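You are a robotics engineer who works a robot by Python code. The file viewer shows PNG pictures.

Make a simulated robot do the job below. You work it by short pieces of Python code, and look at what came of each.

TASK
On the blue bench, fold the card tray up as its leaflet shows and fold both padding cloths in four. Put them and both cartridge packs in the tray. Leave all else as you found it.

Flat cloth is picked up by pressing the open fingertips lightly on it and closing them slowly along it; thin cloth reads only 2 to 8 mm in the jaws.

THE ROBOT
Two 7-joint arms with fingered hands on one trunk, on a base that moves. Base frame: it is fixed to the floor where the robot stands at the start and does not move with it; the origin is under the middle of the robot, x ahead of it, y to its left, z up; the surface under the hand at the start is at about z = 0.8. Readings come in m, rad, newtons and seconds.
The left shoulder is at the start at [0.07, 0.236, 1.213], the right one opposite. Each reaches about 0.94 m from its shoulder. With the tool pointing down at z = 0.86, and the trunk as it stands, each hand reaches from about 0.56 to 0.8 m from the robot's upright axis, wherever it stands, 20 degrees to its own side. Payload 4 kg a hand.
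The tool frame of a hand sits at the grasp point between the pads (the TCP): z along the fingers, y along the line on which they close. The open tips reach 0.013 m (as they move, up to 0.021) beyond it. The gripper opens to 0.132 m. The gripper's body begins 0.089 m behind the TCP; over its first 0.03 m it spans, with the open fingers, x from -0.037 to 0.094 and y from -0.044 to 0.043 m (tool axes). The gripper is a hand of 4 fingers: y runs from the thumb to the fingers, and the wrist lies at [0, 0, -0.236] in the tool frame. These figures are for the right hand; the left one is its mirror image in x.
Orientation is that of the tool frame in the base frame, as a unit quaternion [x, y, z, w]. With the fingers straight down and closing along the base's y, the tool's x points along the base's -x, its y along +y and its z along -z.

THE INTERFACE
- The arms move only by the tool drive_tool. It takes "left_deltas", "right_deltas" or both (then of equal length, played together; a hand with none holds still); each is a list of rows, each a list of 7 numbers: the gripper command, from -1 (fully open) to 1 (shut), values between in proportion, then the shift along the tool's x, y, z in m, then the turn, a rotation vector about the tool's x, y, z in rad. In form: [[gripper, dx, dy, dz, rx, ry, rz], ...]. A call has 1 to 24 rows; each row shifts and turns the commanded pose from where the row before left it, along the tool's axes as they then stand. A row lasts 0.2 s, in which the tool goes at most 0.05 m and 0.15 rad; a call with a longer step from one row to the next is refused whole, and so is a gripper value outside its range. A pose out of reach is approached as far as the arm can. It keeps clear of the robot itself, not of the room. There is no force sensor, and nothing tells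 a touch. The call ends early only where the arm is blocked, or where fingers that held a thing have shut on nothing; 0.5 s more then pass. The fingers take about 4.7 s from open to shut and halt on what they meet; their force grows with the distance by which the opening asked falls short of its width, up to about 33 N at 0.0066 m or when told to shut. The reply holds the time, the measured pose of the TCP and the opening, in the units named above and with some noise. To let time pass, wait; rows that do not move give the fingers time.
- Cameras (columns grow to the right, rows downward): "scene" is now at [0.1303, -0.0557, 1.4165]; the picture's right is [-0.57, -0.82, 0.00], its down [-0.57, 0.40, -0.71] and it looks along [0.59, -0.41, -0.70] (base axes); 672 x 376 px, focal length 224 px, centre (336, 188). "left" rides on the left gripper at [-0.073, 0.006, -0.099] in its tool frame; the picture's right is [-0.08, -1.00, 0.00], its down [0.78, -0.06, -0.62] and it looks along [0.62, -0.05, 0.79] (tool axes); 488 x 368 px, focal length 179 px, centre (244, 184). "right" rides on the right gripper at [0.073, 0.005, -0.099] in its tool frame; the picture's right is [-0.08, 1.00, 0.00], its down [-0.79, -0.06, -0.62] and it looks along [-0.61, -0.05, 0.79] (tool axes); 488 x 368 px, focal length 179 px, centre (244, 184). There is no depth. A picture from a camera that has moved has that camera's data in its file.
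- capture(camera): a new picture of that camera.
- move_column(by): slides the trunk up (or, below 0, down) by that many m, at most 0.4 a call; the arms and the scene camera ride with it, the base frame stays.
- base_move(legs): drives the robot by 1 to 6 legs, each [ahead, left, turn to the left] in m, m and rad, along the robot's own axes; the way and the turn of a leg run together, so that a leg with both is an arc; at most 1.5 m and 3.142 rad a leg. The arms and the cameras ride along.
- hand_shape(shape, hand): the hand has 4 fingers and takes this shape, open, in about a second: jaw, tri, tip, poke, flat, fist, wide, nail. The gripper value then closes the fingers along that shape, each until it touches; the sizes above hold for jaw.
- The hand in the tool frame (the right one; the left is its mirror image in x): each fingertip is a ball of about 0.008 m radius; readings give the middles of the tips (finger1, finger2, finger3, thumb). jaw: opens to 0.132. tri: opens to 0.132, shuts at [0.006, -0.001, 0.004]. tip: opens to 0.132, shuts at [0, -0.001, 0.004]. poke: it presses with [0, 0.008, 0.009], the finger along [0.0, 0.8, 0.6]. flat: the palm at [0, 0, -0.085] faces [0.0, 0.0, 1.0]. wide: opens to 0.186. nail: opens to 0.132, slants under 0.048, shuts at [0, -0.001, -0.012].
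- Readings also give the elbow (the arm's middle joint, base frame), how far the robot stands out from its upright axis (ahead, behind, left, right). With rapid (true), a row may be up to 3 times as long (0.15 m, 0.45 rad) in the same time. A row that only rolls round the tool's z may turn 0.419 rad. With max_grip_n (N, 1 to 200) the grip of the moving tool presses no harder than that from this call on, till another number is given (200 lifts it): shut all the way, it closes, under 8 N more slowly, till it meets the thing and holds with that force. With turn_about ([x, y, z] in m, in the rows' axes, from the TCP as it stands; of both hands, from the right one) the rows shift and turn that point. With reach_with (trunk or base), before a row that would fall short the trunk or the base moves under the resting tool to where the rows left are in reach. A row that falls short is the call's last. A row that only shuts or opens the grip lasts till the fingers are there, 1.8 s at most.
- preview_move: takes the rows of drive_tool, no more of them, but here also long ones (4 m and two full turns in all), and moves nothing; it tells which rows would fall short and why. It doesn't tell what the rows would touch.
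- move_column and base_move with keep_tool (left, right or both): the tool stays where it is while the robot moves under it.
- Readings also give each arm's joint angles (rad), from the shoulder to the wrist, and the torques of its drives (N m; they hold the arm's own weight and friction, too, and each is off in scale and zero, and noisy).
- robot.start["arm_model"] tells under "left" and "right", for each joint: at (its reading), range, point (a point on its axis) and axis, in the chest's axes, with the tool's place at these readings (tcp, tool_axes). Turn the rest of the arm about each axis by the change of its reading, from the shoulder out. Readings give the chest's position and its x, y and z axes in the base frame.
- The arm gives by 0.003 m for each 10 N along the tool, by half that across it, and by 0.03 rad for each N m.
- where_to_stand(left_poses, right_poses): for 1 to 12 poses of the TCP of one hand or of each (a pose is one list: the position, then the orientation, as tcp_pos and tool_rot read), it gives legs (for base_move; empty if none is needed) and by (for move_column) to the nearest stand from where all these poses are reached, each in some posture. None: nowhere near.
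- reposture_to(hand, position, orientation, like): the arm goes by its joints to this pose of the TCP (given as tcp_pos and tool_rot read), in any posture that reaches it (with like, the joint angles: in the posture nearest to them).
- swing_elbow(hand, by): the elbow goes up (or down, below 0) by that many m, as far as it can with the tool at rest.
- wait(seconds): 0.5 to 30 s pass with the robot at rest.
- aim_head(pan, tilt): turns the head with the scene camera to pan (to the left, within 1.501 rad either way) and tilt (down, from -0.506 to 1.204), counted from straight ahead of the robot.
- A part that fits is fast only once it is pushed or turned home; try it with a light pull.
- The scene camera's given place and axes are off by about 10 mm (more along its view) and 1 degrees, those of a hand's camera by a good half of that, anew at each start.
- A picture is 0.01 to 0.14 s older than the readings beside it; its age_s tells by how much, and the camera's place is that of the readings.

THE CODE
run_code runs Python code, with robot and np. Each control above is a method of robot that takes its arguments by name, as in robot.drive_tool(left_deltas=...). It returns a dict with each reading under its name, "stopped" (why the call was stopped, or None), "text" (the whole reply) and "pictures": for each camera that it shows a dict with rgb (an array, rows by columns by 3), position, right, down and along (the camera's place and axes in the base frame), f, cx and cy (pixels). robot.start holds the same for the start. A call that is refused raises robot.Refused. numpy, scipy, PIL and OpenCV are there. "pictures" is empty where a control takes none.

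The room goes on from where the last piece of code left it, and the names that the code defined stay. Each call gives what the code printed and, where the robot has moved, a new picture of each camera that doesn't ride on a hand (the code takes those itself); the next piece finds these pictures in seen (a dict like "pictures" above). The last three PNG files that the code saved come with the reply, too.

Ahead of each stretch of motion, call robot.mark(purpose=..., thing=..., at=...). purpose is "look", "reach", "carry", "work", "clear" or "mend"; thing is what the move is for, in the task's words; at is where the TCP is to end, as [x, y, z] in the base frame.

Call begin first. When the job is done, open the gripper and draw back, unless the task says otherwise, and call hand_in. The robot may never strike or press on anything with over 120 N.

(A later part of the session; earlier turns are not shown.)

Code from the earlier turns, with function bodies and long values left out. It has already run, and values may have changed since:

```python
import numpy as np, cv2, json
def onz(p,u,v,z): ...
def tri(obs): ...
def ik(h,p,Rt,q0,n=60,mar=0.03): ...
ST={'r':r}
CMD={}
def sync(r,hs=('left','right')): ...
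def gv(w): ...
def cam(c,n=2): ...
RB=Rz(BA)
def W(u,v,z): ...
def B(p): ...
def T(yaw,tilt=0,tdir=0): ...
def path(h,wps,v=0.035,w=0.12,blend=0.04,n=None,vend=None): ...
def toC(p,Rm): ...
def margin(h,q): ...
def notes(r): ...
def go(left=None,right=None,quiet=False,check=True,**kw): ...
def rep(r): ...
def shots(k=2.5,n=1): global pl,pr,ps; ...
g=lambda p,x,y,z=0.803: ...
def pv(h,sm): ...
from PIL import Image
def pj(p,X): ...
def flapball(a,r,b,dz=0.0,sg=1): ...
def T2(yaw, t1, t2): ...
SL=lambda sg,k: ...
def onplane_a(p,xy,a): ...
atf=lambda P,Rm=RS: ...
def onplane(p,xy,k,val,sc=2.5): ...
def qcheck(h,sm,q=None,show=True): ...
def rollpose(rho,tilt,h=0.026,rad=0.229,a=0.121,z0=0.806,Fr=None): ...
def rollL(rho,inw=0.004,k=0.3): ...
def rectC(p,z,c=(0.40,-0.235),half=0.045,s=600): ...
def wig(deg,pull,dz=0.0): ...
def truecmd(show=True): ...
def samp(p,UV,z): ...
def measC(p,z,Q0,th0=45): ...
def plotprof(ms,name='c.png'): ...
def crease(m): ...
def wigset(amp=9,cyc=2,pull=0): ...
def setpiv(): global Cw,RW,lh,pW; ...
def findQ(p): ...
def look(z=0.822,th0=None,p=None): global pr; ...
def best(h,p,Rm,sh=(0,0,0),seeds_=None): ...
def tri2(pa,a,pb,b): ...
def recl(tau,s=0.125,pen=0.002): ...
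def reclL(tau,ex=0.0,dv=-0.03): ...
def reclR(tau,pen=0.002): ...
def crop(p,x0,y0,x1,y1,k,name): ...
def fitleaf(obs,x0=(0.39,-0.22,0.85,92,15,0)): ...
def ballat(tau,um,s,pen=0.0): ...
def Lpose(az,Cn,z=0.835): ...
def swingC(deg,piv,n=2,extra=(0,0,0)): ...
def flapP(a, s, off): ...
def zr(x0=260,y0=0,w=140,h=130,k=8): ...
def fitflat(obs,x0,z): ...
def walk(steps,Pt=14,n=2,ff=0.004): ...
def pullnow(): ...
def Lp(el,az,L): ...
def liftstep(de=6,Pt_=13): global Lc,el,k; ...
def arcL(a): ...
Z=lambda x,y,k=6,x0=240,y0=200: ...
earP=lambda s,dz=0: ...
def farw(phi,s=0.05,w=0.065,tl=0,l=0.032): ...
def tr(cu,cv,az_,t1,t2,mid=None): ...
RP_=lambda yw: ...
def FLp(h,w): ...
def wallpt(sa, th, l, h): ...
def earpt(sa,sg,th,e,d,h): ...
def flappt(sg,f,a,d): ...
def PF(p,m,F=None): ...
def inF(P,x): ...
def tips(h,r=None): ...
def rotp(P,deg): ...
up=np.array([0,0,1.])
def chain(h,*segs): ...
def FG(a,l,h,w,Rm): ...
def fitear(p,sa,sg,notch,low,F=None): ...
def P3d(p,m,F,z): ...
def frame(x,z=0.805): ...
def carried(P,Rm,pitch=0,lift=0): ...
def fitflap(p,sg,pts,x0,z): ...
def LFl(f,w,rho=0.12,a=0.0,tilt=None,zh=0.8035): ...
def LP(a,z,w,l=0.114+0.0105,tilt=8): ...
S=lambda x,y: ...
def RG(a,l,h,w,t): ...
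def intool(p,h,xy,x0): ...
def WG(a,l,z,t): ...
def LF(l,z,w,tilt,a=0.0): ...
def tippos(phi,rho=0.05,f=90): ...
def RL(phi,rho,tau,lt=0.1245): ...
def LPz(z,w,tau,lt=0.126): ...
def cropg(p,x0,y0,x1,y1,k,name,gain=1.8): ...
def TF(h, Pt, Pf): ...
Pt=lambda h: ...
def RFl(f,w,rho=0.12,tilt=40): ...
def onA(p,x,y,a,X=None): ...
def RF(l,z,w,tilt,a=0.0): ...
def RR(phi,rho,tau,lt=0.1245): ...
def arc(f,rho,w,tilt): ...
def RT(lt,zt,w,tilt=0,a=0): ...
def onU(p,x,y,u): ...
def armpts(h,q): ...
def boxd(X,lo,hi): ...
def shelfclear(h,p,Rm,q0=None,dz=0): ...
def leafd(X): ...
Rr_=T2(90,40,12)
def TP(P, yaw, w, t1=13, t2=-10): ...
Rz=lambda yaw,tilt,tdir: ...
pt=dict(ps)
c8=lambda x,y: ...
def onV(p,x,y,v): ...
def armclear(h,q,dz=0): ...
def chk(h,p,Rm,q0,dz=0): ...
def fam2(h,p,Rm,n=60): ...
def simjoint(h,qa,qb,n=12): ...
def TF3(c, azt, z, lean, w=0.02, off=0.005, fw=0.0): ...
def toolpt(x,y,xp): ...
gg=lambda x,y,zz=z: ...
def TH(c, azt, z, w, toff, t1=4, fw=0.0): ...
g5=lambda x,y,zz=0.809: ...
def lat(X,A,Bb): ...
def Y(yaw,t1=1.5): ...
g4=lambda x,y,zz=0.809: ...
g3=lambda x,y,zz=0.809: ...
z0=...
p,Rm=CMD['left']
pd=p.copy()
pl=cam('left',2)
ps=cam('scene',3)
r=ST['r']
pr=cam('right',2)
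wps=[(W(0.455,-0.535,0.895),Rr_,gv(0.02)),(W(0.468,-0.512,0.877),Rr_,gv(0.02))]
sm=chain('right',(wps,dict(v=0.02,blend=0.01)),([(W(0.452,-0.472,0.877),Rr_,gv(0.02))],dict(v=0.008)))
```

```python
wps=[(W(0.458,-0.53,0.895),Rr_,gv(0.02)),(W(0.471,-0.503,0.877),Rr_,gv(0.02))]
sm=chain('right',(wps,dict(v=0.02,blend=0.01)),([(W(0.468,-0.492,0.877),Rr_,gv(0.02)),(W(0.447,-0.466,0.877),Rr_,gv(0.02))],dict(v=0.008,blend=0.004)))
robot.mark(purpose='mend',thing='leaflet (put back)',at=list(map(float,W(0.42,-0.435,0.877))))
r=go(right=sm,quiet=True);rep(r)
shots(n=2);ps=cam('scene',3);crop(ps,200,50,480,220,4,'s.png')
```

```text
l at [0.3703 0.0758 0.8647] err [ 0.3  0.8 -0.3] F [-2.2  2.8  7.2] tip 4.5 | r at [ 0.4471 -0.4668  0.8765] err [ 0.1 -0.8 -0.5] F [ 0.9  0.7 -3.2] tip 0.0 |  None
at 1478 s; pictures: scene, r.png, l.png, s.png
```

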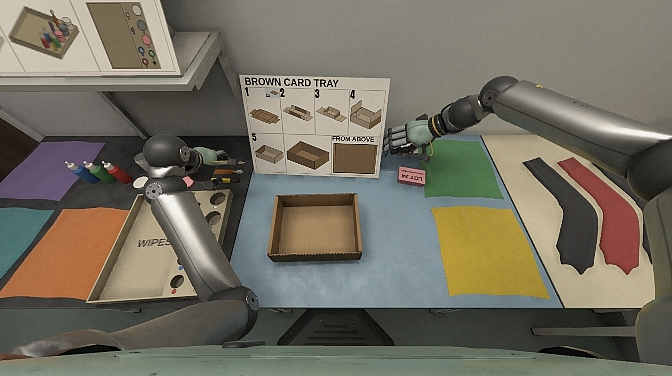

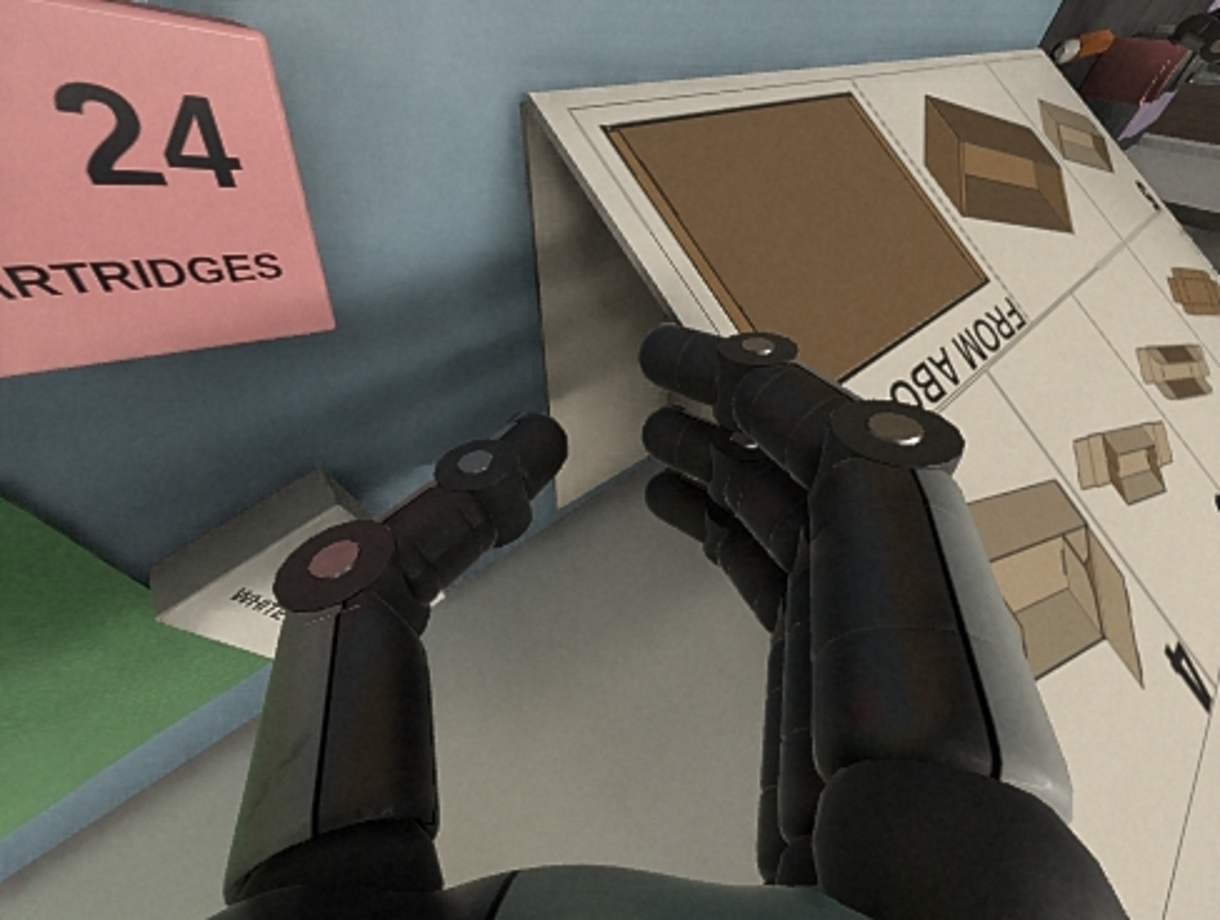

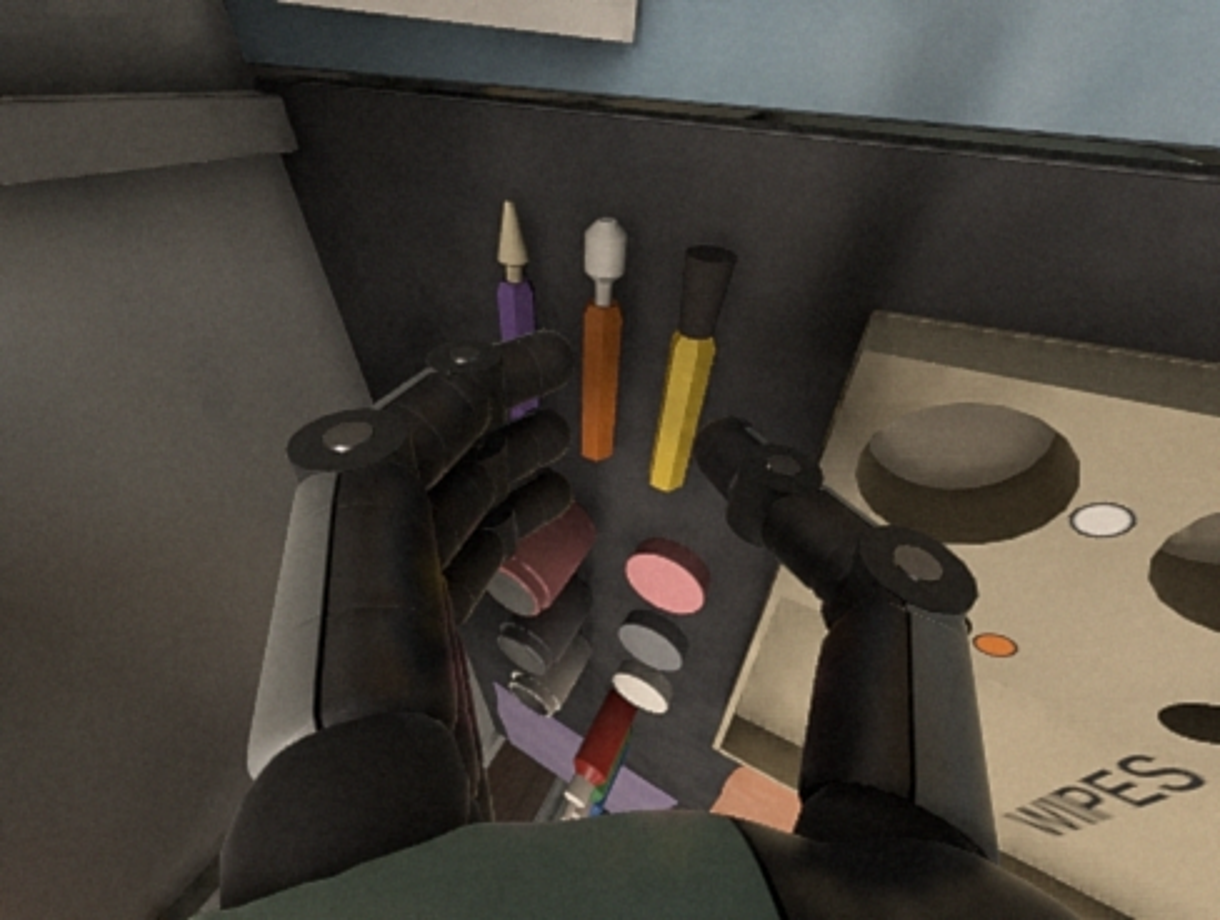

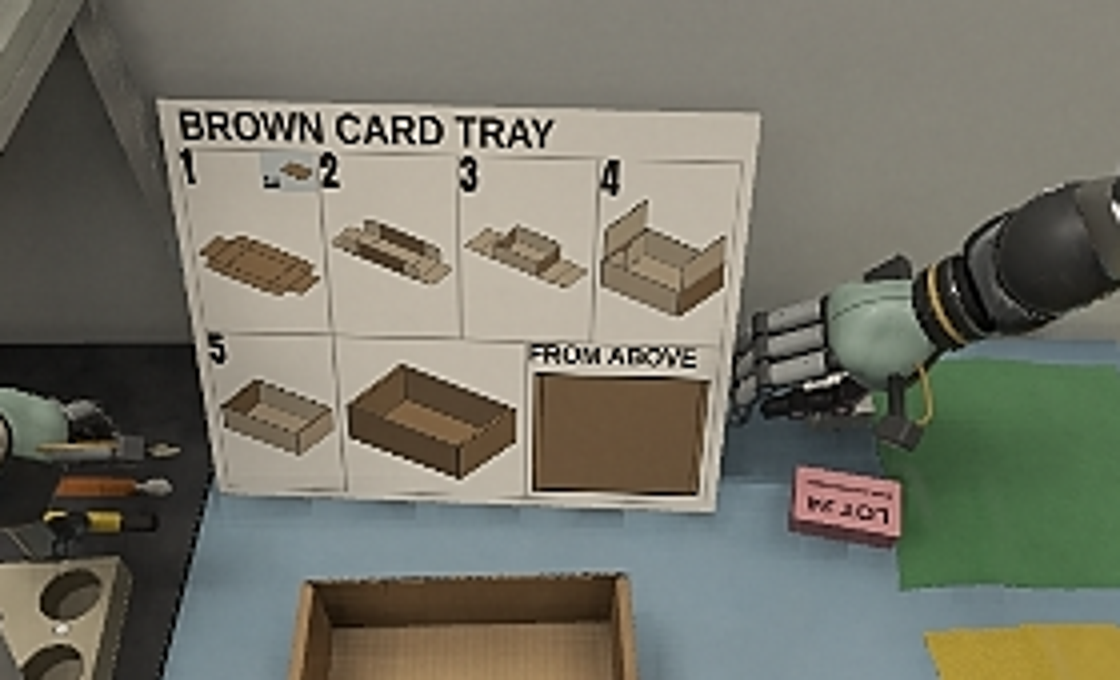

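```python
print(B(onz(ps,200+222/4,50+492/4,0.801)).round(3),B(onz(ps,200+715/4,50+511/4,0.801)).round(3),g(pl,634,42,0.801).round(3))
r=go(right=path('right',[(W(0.419,-0.436,0.877),Rr_,gv(0.02))],v=0.008),quiet=True);rep(r)
shots(n=2);ps=cam('scene',3);crop(ps,200,50,480,220,4,'s.png')
```

```text
[ 0.412 -0.009  0.801] [ 0.391 -0.433  0.801] [ 0.409 -0.01   0.801]
l at [0.3702 0.0758 0.8646] err [ 0.2  0.8 -0.4] F [-2.2  2.6  7.1] tip 4.5 | r at [ 0.4182 -0.4357  0.8766] err [-0.8  0.3 -0.4] F [ 0.4  0.9 -1.9] tip 1.1 |  None
at 1480 s; pictures: scene, r.png, l.png, s.png
```

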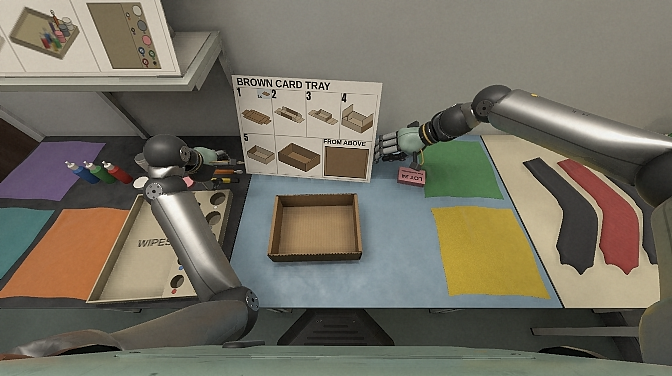

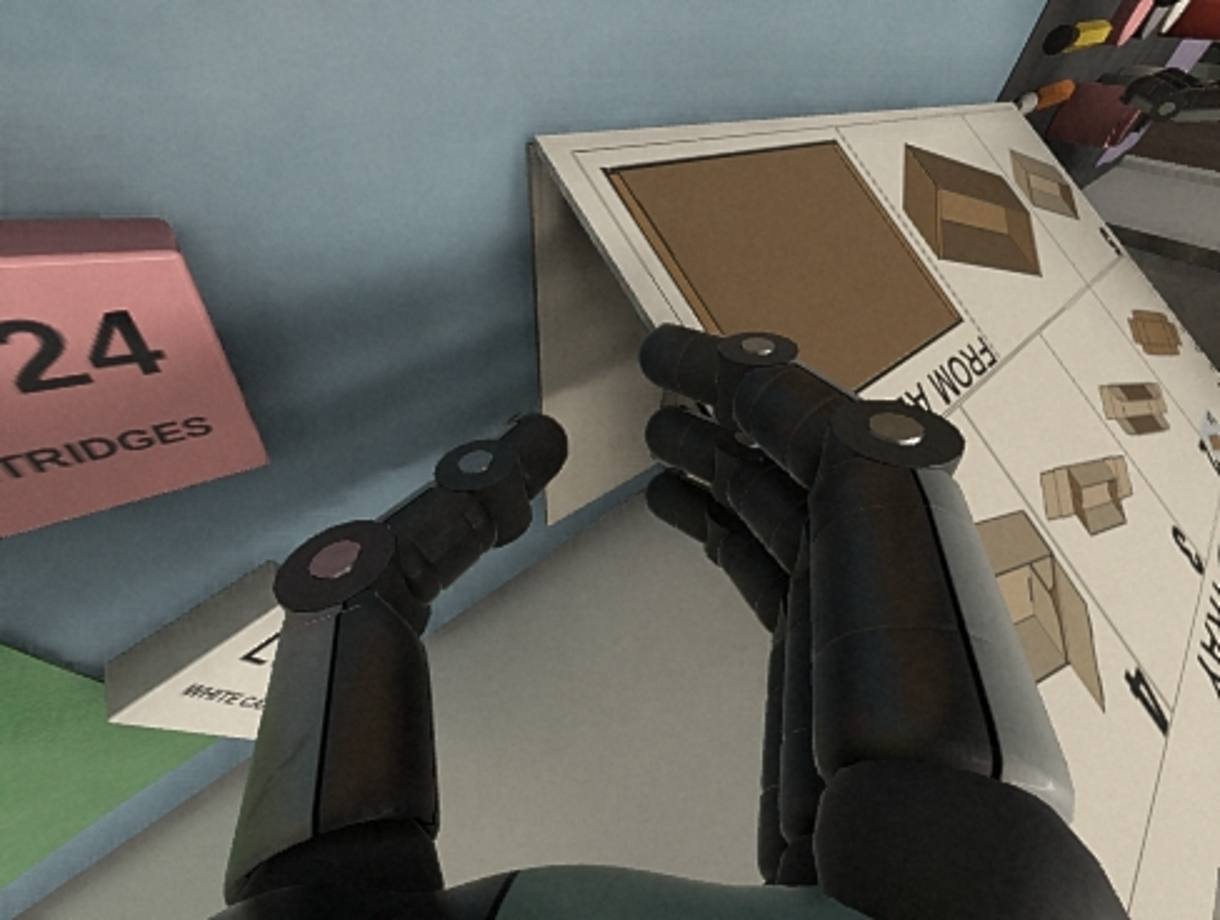

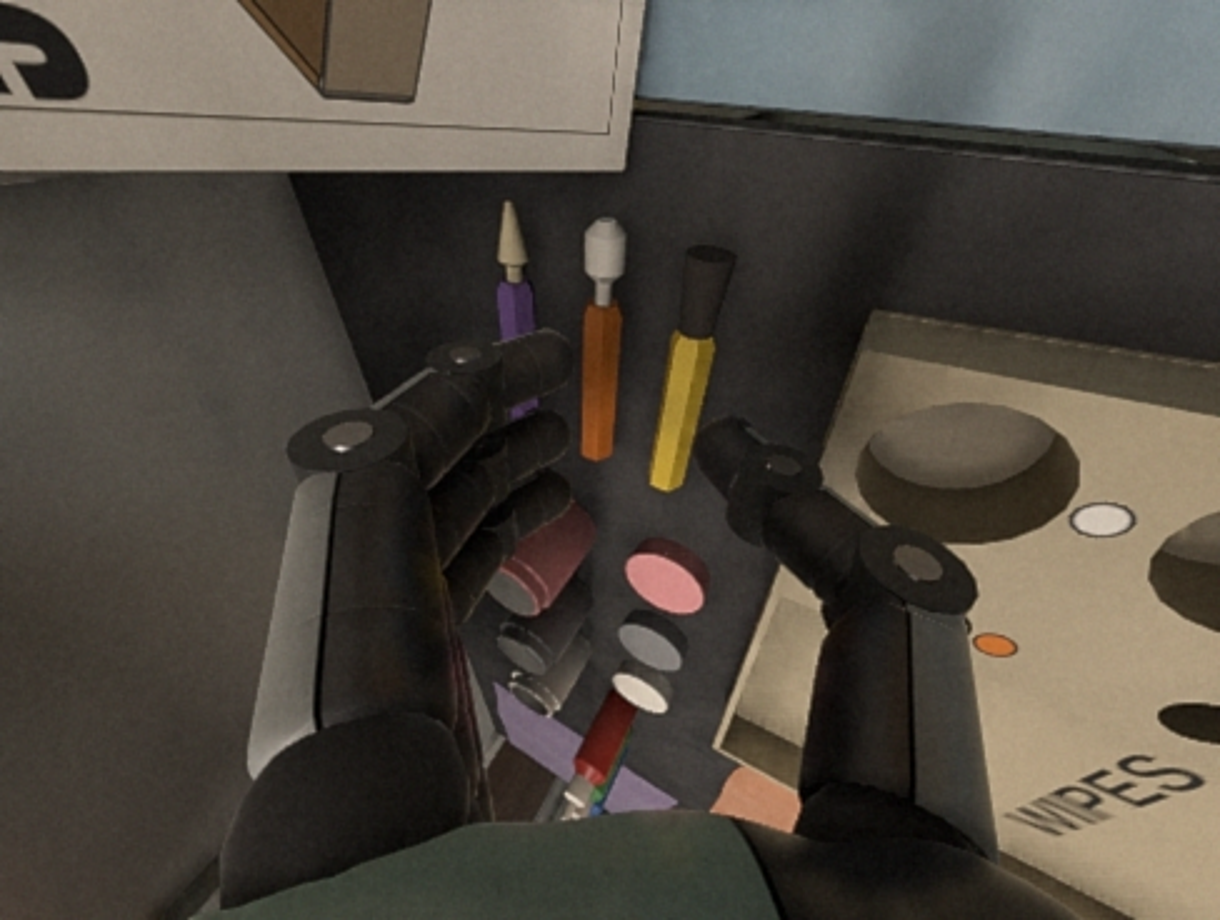

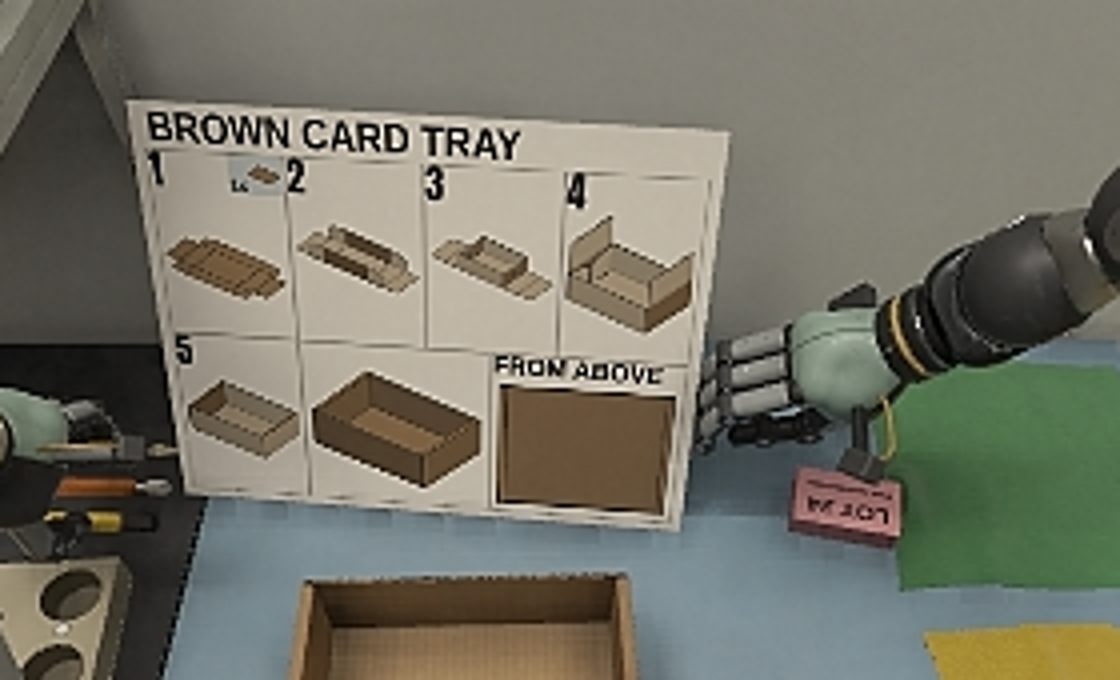

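```python
print(B(onz(ps,200+187/4,50+493/4,0.801)).round(3),B(onz(ps,200+679/4,50+529/4,0.801)).round(3))
ax0=B(np.array([*ST['r']['robot x, y, heading'][:2],0]))
def virt(h,P,Rm,axis,dzu,q0):
    sh=RB@np.array([axis[0]-ax0[0],axis[1]-ax0[1],dzu])
    q,e=ik(h,*toC(W(*P)-sh,Rm),np.array(q0));E=armpts(h,q)[3]+np.array([axis[0]-ax0[0],axis[1]-ax0[1],dzu])
    return q,e,E
seedL=[1.3,0.6,-2.0,1.8,-1.1,-0.3,-0.3];seedR=[1.3,0.6,-2.0,1.8,-1.1,-0.3,0.3]
for axis in ((-0.285,-0.68),):
  for dzu in (0.10,0.15,0.21):
    print(axis,dzu)
    for h,P,Rm,sd in (('left',(0.05,-0.595,0.812),T2(180,0,0),seedL),('left',(0.15,-0.595,0.93),T2(180,0,0),seedL),('left',(0.33,-0.595,0.812),T2(180,0,0),seedL),('left',(0.44,-0.595,0.815),T2(180,-5,0),seedL),('left',(0.2,-0.58,0.812),T2(-90,0,0),seedL),('left',(0.2,-0.18,0.82),T2(-90,0,0),seedL),('left',(0.2,-0.24,1.0),T2(-90,0,0),seedL),('left',(0.53,-0.54,0.815),T(-90,30,0),seedL),('right',(0.05,-0.80,0.812),T2(180,0,0),seedR),('right',(0.44,-0.80,0.815),T2(180,-5,0),seedR)):
        q,e,E=virt(h,P,Rm,axis,dzu,sd);print('  ',h,P,q.round(2),round(e,4),'m %.2f'%margin(h,q),E.round(2))
```

```text
[0.412 0.021 0.801] [ 0.373 -0.401  0.801]
(-0.285, -0.68) 0.1
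   left (0.05, -0.595, 0.812) [ 1.25  0.39 -1.99  1.96 -1.17 -0.47 -0.04] 0.0 m 0.30 [ 0.1  -0.34  1.23]
   left (0.15, -0.595, 0.93) [ 1.5   0.43 -1.82  1.91 -1.33 -0.15 -0.1 ] 0.0 m 0.14 [ 0.11 -0.33  1.32]
   left (0.33, -0.595, 0.812) [ 1.33  0.07 -1.99  0.82 -1.09  0.11 -0.74] 0.0001 m 0.38 [ 0.12 -0.45  1.25]
   left (0.44, -0.595, 0.815) [ 1.21 -0.25 -2.54  0.09 -0.83  0.68 -0.69] 0.0238 m 0.03 [ 0.09 -0.55  1.21]
   left (0.2, -0.58, 0.812) [ 1.19  0.4  -1.72  1.49 -1.24 -0.33  1.07] 0.0 m 0.22 [ 0.09 -0.34  1.22]
   left (0.2, -0.18, 0.82) [ 1.29  1.09 -1.88  1.34 -1.   -0.    0.27] 0.0 m 0.47 [-0.04 -0.15  1.29]
   left (0.2, -0.24, 1.0) [ 1.65  1.2  -1.78  1.72 -1.43  0.01  0.52] 0.0 m 0.03 [-0.06 -0.13  1.35]
   left (0.53, -0.54, 0.815) [ 1.   -0.11 -0.25  0.18 -0.02 -0.66 -1.29] 0.0027 m 0.14 [ 0.09 -0.49  1.19]
   right (0.05, -0.8, 0.812) [ 1.32  0.49 -2.09  2.02 -1.07 -0.47 -0.1 ] 0.0 m 0.40 [ 0.09 -1.05  1.25]
   right (0.44, -0.8, 0.815) [ 1.22 -0.2  -2.54  0.12 -0.82  0.7  -0.73] 0.0179 m 0.03 [ 0.09 -0.83  1.21]
(-0.285, -0.68) 0.15
   left (0.05, -0.595, 0.812) [ 1.17  0.37 -2.03  1.83 -1.06 -0.51 -0.16] 0.0 m 0.41 [ 0.09 -0.34  1.25]
   left (0.15, -0.595, 0.93) [ 1.42  0.41 -1.88  1.82 -1.24 -0.23 -0.17] 0.0 m 0.22 [ 0.11 -0.33  1.34]
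   left (0.33, -0.595, 0.812) [ 1.22 -0.04 -2.06  0.57 -1.02  0.18 -0.82] 0.0001 m 0.36 [ 0.11 -0.48  1.27]
   left (0.44, -0.595, 0.815) [ 1.13 -0.25 -2.54  0.06 -0.74  0.64 -0.66] 0.039 m 0.03 [ 0.08 -0.54  1.23]
   left (0.2, -0.58, 0.812) [ 1.1   0.36 -1.73  1.36 -1.15 -0.36  0.96] 0.0 m 0.32 [ 0.08 -0.35  1.24]
   left (0.2, -0.18, 0.82) [ 1.19  1.01 -1.89  1.21 -0.9   0.02  0.24] 0.0 m 0.57 [-0.02 -0.16  1.31]
   left (0.2, -0.24, 1.0) [ 1.55  1.17 -1.81  1.68 -1.32 -0.04  0.5 ] 0.0 m 0.15 [-0.05 -0.13  1.39]
   left (0.53, -0.54, 0.815) [ 0.99 -0.12 -0.25  0.06 -0.   -0.53 -1.3 ] 0.0284 m 0.03 [ 0.09 -0.49  1.23]
   right (0.05, -0.8, 0.812) [ 1.24  0.45 -2.14  1.88 -0.95 -0.5  -0.21] 0.0 m 0.43 [ 0.09 -1.04  1.27]
   right (0.44, -0.8, 0.815) [ 1.13 -0.19 -2.54  0.07 -0.73  0.66 -0.7 ] 0.033 m 0.03 [ 0.08 -0.83  1.23]
(-0.285, -0.68) 0.21
   left (0.05, -0.595, 0.812) [ 1.06  0.33 -2.08  1.65 -0.92 -0.52 -0.31] 0.0 m 0.49 [ 0.07 -0.35  1.28]
   left (0.15, -0.595, 0.93) [ 1.32  0.37 -1.94  1.7  -1.14 -0.29 -0.26] 0.0 m 0.33 [ 0.11 -0.34  1.36]
   left (0.33, -0.595, 0.812) [ 1.08 -0.21 -2.54  0.26 -0.74  0.54 -0.6 ] 0.0053 m 0.03 [ 0.07 -0.53  1.27]
   left (0.44, -0.595, 0.815) [ 1.04 -0.23 -2.54  0.06 -0.63  0.58 -0.6 ] 0.0624 m 0.03 [ 0.06 -0.54  1.27]
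   left (0.2, -0.58, 0.812) [ 1.    0.29 -1.74  1.16 -1.03 -0.36  0.81] 0.0001 m 0.44 [ 0.07 -0.37  1.27]
   left (0.2, -0.18, 0.82) [ 1.06  0.89 -1.88  1.   -0.79  0.08  0.2 ] 0.0001 m 0.67 [-0.01 -0.19  1.33]
   left (0.2, -0.24, 1.0) [ 1.43  1.13 -1.83  1.6  -1.18 -0.07  0.46] 0.0001 m 0.29 [-0.04 -0.14  1.42]
   left (0.53, -0.54, 0.815) [ 0.92 -0.11 -0.33  0.06 -0.02 -0.44 -1.22] 0.0599 m 0.03 [ 0.08 -0.49  1.27]
   right (0.05, -0.8, 0.812) [ 1.13  0.4  -2.19  1.7  -0.82 -0.49 -0.34] 0.0002 m 0.38 [ 0.08 -1.03  1.3 ]
   right (0.44, -0.8, 0.815) [ 1.04 -0.18 -2.54  0.06 -0.61  0.6  -0.63] 0.0564 m 0.03 [ 0.07 -0.83  1.26]
at 1480 s; pictures: none, as the robot has not moved
```

```python
for P_,yaw,lean,laz in (((0.36,0.02,0.885),320,48,5),):
    print(P_,yaw,lean,laz);fam2('left',W(*P_),T(yaw,lean,laz),n=100)
q=np.array(ST['r']['left_joint angles'])
sm=path('left',[(W(0.36,0.06,0.88),T(345,38,6),gv(0.04)),(W(0.35,0.02,0.89),T(320,48,5),gv(0.05))],v=0.02)
for s in sm: q,cl,P,er=chk('left',s[0],s[1],q);print(q.round(2),P[3].round(2),cl,round(er,4))
```

```text
(0.36, 0.02, 0.885) 320 48 5
   [-0.11  0.01  0.26  2.19 -0.45 -1.22 -0.45] m 0.32 elbow [-0.14 -0.04  0.9 ] j5 [0.12 0.02 1.01] 0.151
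   [-0.08 -0.21  0.31  2.2  -0.19 -1.24 -0.91] m 0.19 elbow [-0.12 -0.11  0.9 ] j5 [ 0.12 -0.01  1.01] 0.151
   [-0.12  0.2   0.19  2.19 -0.58 -1.19 -0.12] m 0.33 elbow [-0.14  0.03  0.91] j5 [0.12 0.04 1.02] 0.151
   [-0.06 -0.26  0.32  2.2  -0.1  -1.25 -1.03] m 0.14 elbow [-0.12 -0.13  0.91] j5 [ 0.12 -0.02  1.01] 0.151
   [-0.12  0.24  0.17  2.19 -0.6  -1.19 -0.07] m 0.33 elbow [-0.14  0.04  0.91] j5 [0.12 0.05 1.02] 0.151
   [-0.06 -0.29  0.33  2.2  -0.07 -1.25 -1.08] m 0.12 elbow [-0.12 -0.14  0.91] j5 [ 0.12 -0.02  1.01] 0.151
   [-0.11  0.37  0.11  2.18 -0.64 -1.16  0.11] m 0.33 elbow [-0.13  0.08  0.92] j5 [0.13 0.06 1.03] 0.151
   [-0.04  0.76 -0.14  2.18 -0.65 -1.08  0.56] m 0.33 elbow [-0.11  0.19  0.99] j5 [0.14 0.07 1.06] 0.151
   [ 0.12  1.01 -0.42  2.19 -0.6  -1.03  0.82] m 0.33 elbow [-0.07  0.24  1.06] j5 [0.15 0.07 1.07] 0.151
   [ 0.33  1.14 -0.7   2.19 -0.55 -1.01  0.96] m 0.32 elbow [-0.05  0.26  1.1 ] j5 [0.16 0.07 1.08] 0.151
   [ 0.62  1.22 -1.04  2.19 -0.5  -0.99  1.07] m 0.32 elbow [-0.03  0.27  1.14] j5 [0.16 0.07 1.09] 0.151
   [ 0.85  1.24 -1.3   2.19 -0.48 -0.97  1.14] m 0.32 elbow [-0.02  0.27  1.16] j5 [0.16 0.06 1.09] 0.151
   [ 1.11  1.25 -1.6   2.19 -0.44 -0.96  1.21] m 0.32 elbow [-0.    0.27  1.18] j5 [0.16 0.06 1.09] 0.151
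   [ 1.47  1.21 -2.02  2.19 -0.39 -0.95  1.3 ] m 0.32 elbow [0.02 0.27 1.22] j5 [0.17 0.06 1.1 ] 0.151
   [ 1.79  1.11 -2.4   2.2  -0.32 -0.93  1.43] m 0.17 elbow [0.05 0.25 1.26] j5 [0.17 0.05 1.1 ] 0.149
   [-1.12  2.25  0.4   2.2  -0.2  -0.91  1.62] m 0.03 elbow [0.09 0.21 1.32] j5 [0.18 0.05 1.11] 0.143
   [-1.02  2.52  0.16  2.2  -0.07 -0.9   1.84] m 0.04 elbow [0.13 0.15 1.37] j5 [0.18 0.04 1.12] 0.136
[ 0.22 -0.15  0.52  2.   -0.58 -1.64 -0.02] [-0.03 -0.09  0.92] 0.087 0.0
[ 0.19 -0.18  0.54  2.04 -0.62 -1.59 -0.09] [-0.04 -0.1   0.91] 0.101 0.0001
[ 0.16 -0.21  0.56  2.09 -0.67 -1.53 -0.16] [-0.05 -0.11  0.91] 0.114 0.0001
[ 0.12 -0.22  0.56  2.12 -0.71 -1.47 -0.2 ] [-0.06 -0.11  0.91] 0.124 0.0
[ 0.07 -0.18  0.51  2.15 -0.74 -1.42 -0.21] [-0.08 -0.1   0.91] 0.132 0.0001
[ 0.01 -0.12  0.44  2.17 -0.74 -1.35 -0.2 ] [-0.1  -0.08  0.9 ] 0.14 0.0001
[-0.06 -0.02  0.36  2.2  -0.7  -1.29 -0.2 ] [-0.12 -0.05  0.9 ] 0.147 0.0001
[-0.11  0.05  0.29  2.22 -0.64 -1.24 -0.22] [-0.13 -0.02  0.9 ] 0.152 0.0001
[-0.13  0.09  0.26  2.22 -0.6  -1.22 -0.23] [-0.14 -0.01  0.9 ] 0.154 0.0001
at 1480 s; pictures: none, as the robot has not moved
```

```python
sml=path('left',[(W(0.36,0.06,0.88),T(345,36,6),gv(0.04)),(W(0.345,0.025,0.895),T(315,44,5),gv(0.05))],v=0.02,w=0.1,n=12)
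smr=path('right',[(W(0.415,-0.46,0.885),Rr_,gv(0.022)),(W(0.36,-0.485,0.915),T(110,30,80),gv(0.035)),(W(0.32,-0.48,0.925),T(140,22,80),gv(0.05))],v=0.02,blend=0.015,n=12)
print(pv('left',sml),pv('right',smr))
robot.mark(purpose='clear',thing='leaflet and small tools',at=list(map(float,W(0.32,-0.48,0.925))))
r=go(left=sml,right=smr,quiet=True);rep(r)
robot.mark(purpose='reach',thing='yellow padding cloth',at=list(map(float,W(0.255,-0.595,0.82))))
r=robot.swing_elbow(hand='left',by=0.29);ST['r']=r;print(r['stopped'],r['left_joint angles'],B(np.array(r['left_elbow'])))
ps=cam('scene',4);psLow=ps;crop(ps,380,120,580,320,5,'s.png')
```

```text
left hand would fall short: row 10, 11 (row 10: the arm would meet the robot's body; short by 0.006 m and 0.07 rad; another posture of the arm reaches the last pose; with reach_with the robot looks for a place from which the rows are in reach) every row is in reach
Traceback (most recent call last):
  File "code471", line 6, in <module>
    r=go(left=sml,right=smr,quiet=True);rep(r)
RuntimeError: preview: left hand would fall short: row 10, 11 (row 10: the arm would meet the robot's body; short by 0.006 m and 0.07 rad; another posture of the arm reaches the last pose; with reach_with the robot looks for a place from which the rows are in reach)
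left fingertips at the last pose, as now bent (base frame): [[0.575, 0.143, 0.89], [0.589, 0.156, 0.903], [0.603, 0.17, 0.915], [0.567, 0.198, 0.88]]
right fingertips at the last pose, as now bent (base frame): [[0.44, -0.317, 0.915], [0.456, -0.303, 0.923], [0.474, -0.29, 0.93], [0.482, -0.332, 0.918]]
at 1480 s; pictures: scene
```

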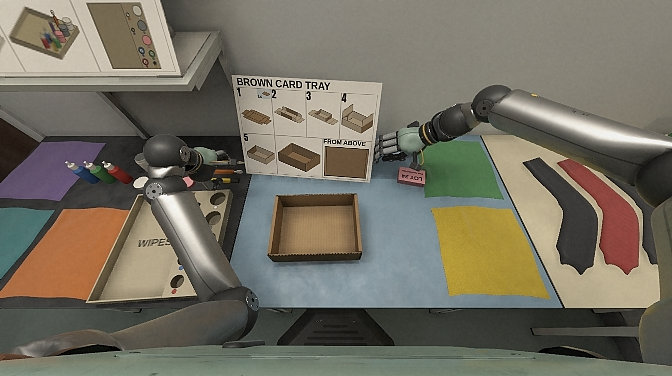

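```python
sml=path('left',[(W(0.38,0.075,0.877),T(320,41,8),gv(0.05))],v=0.02,w=0.1,n=12)
print(pv('left',sml),pv('right',smr))
r=go(left=sml,right=smr,quiet=True);rep(r)
robot.mark(purpose='reach',thing='yellow padding cloth',at=list(map(float,W(0.255,-0.595,0.82))))
r=robot.swing_elbow(hand='left',by=0.29);ST['r']=r;print(r['stopped'],r['left_joint angles'],B(np.array(r['left_elbow'])),armclear('left',np.array(r['left_joint angles']),-0.1)[0])
ps=cam('scene',4);psLow=ps;crop(ps,380,120,580,320,5,'s.png')
```

```text
every row is in reach every row is in reach
l at [0.3806 0.0753 0.8763] err [ 0.6  0.3 -0.7] F [1.1 2.1 4.5] tip 11.0 | r at [ 0.32   -0.4811  0.9239] err [ 0.  -1.1 -1.1] F [-0.5 -1.5  3.2] tip 15.2 |  None
None [0.663, 1.229, -0.935, 2.044, -0.799, -0.801, 1.192] [-0.0265  0.2686  1.148 ] 0.062
at 1486 s; pictures: scene, s.png
```

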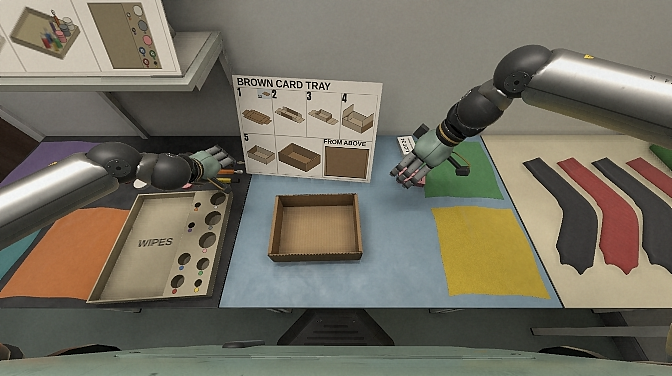

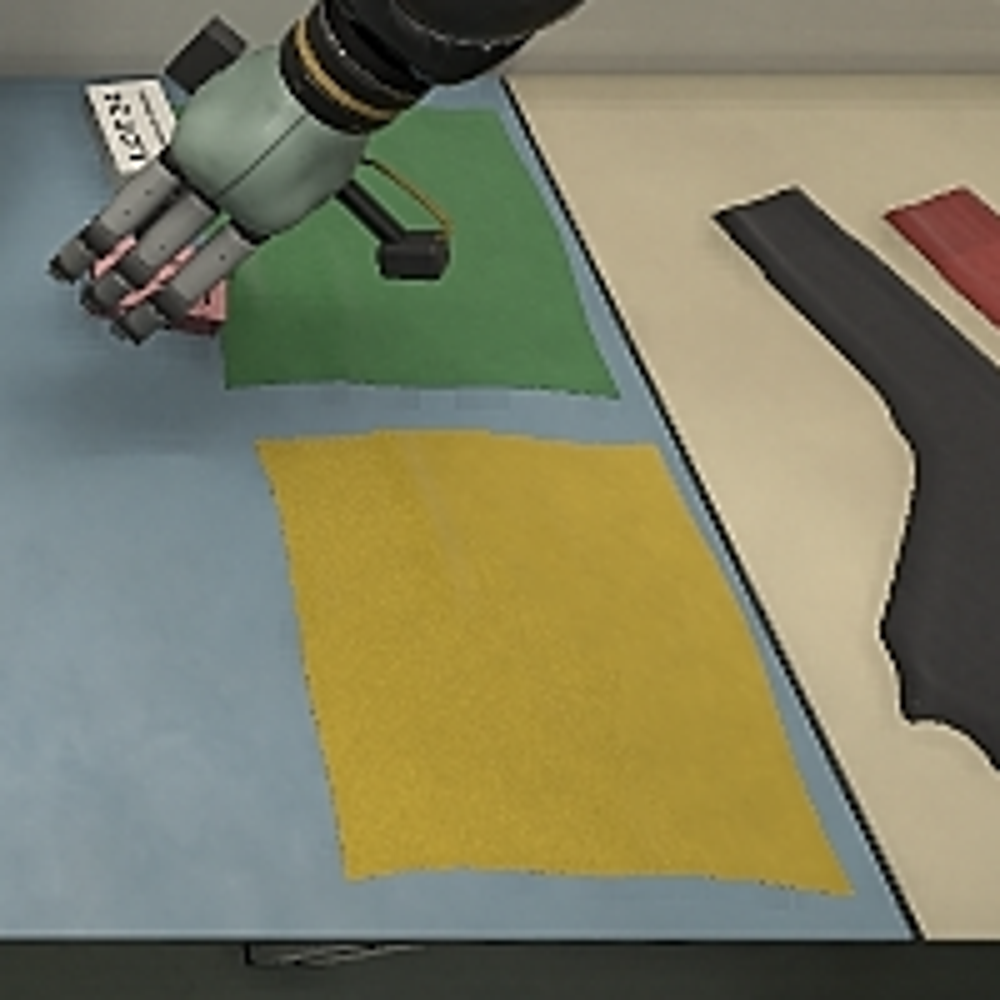

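```python
r=robot.move_column(by=0.10);print(r['stopped']);sync(r)
r=robot.base_move(legs=[[-0.062,-0.345,0.004]]);print(r['stopped'],notes(r));sync(r)
print(r['robot x, y, heading'],B(np.array([*r['robot x, y, heading'][:2],0])),r['chest position']);rl0=r;r00=r;rep(r);truecmd()
ps=cam('scene',4);crop(ps,200,110,480,330,4,'s.png');shots()
```

```text
None
None []
[-0.1276, -0.3695, -0.153] [-0.2597 -0.6276  0.    ] [-0.1228, -0.3683, 1.3468]
l at [ 0.3151 -0.2572  0.9768] err [0. 0. 0.] F [0. 0. 0.] tip 0.0 | r at [ 0.2607 -0.8141  1.0244] err [0. 0. 0.] F [0. 0. 0.] tip 0.0 |  None
left true cmd [ 0.3149 -0.2576  0.9766] my cmd [ 0.3151 -0.2572  0.9768] meas [ 0.3151 -0.2572  0.9768]
right true cmd [ 0.2608 -0.8136  1.024 ] my cmd [ 0.2607 -0.8141  1.0244] meas [ 0.2607 -0.8141  1.0244]
at 1490 s; pictures: scene, s.png, r.png, l.png
```

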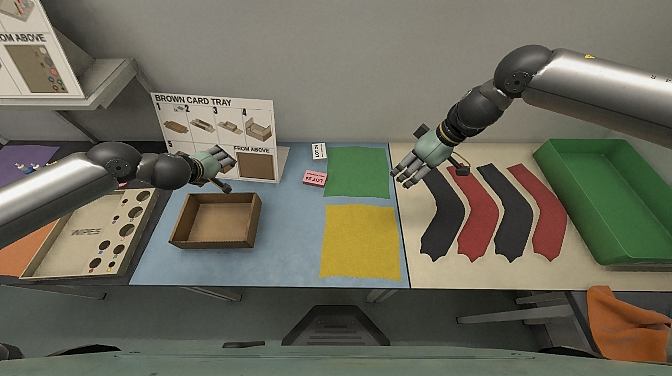

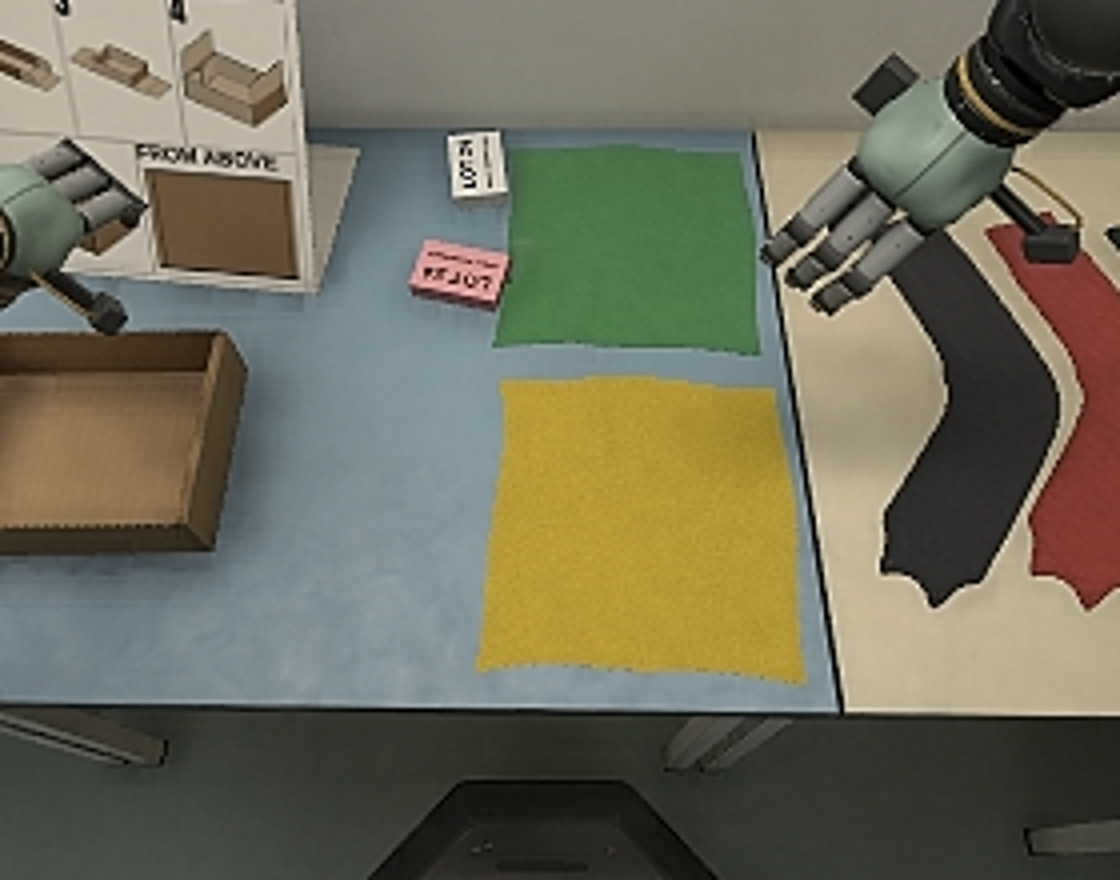

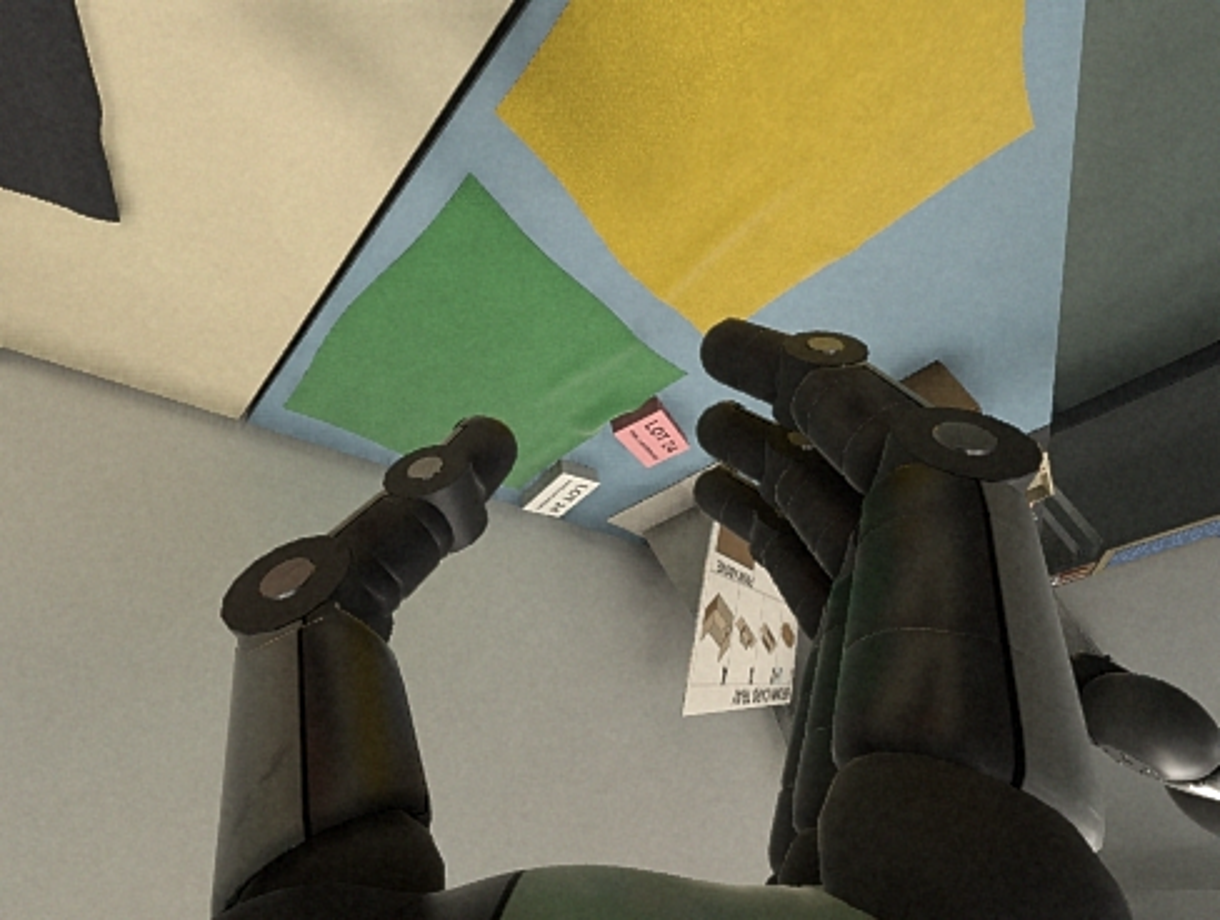

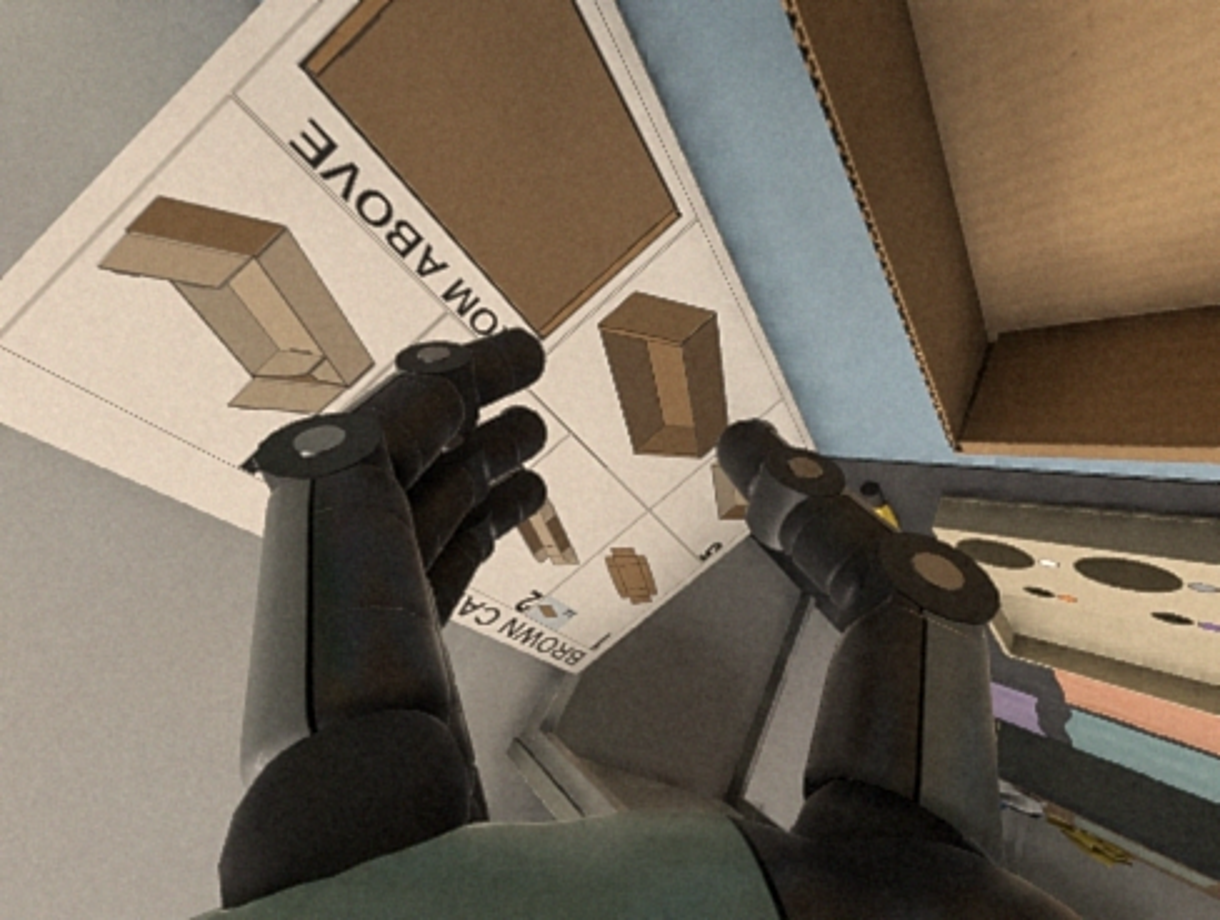

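```python
import cv2
def top(p,u0,u1,v0,v1,z=0.803,ppm=2000,name=None,gain=1.25,grid=0.05):
    us=np.arange(u1,u0,-1/ppm);vs=np.arange(v1,v0,-1/ppm)
    o=W(0,0,z);X=o+us[:,None,None]*RB[:,0]+vs[None,:,None]*RB[:,1]
    uv=pj(p,X).astype(np.float32);uv[((X-p['position'])@p['along'])<0.01]=-10
    im=cv2.remap(np.clip(np.asarray(p['rgb'],float)*gain,0,255).astype(np.uint8),uv[...,0],uv[...,1],cv2.INTER_CUBIC)
    im=np.ascontiguousarray(im)
    for u in np.arange(np.ceil(u0/grid)*grid,u1,grid):
        y=int((u1-u)*ppm);cv2.putText(im,'%.2f'%u,(2,y-2),0,0.4,(255,0,0),1)
        for v in np.arange(np.ceil(v0/grid)*grid,v1,grid):
            cv2.drawMarker(im,(int((v1-v)*ppm),y),(255,0,0),0,7,1)
    for v in np.arange(np.ceil(v0/grid)*grid,v1,grid): cv2.putText(im,'%.2f'%v,(int((v1-v)*ppm)-15,12),0,0.4,(255,0,0),1)
    if name: Image.fromarray(im).save(name)
    return im
top(ps,-0.02,0.62,-0.88,-0.30,name='s.png',ppm=1700)
c4=lambda x,y,z=0.803:B(onz(ps,200+x/4,110+y/4,z)).round(4)
print('yellow',[c4(*xy)[:2] for xy in ((499,380),(775,390),(806,686),(475,672))])
print('green',[c4(*xy)[:2] for xy in ((511,151),(741,154),(761,355),(493,347))])
print('bench corner',c4(840,714,0.8),'right cam: yellow FR',g(pr,496,110).round(4),'NL',g(pr,1034,127).round(4),'green NR',g(pr,470,173).round(4),'NL',g(pr,687,373).round(4),'FR',g(pr,284,406).round(4))
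```

```text
yellow [array([ 0.2782, -0.579 ]), array([ 0.2703, -0.8288]), array([ 0.0195, -0.82  ]), array([ 0.0266, -0.5708])]
green [array([ 0.5594, -0.5809]), array([ 0.557 , -0.8288]), array([ 0.3068, -0.8205]), array([ 0.3131, -0.5721])]
bench corner [ 0.0008 -0.8432  0.8   ] right cam: yellow FR [ 0.2684 -0.826   0.803 ] NL [ 0.0311 -0.5581  0.803 ] green NR [ 0.3031 -0.8192  0.803 ] NL [ 0.3199 -0.567   0.803 ] FR [ 0.5523 -0.8331  0.803 ]
at 1490 s; pictures: s.png
```

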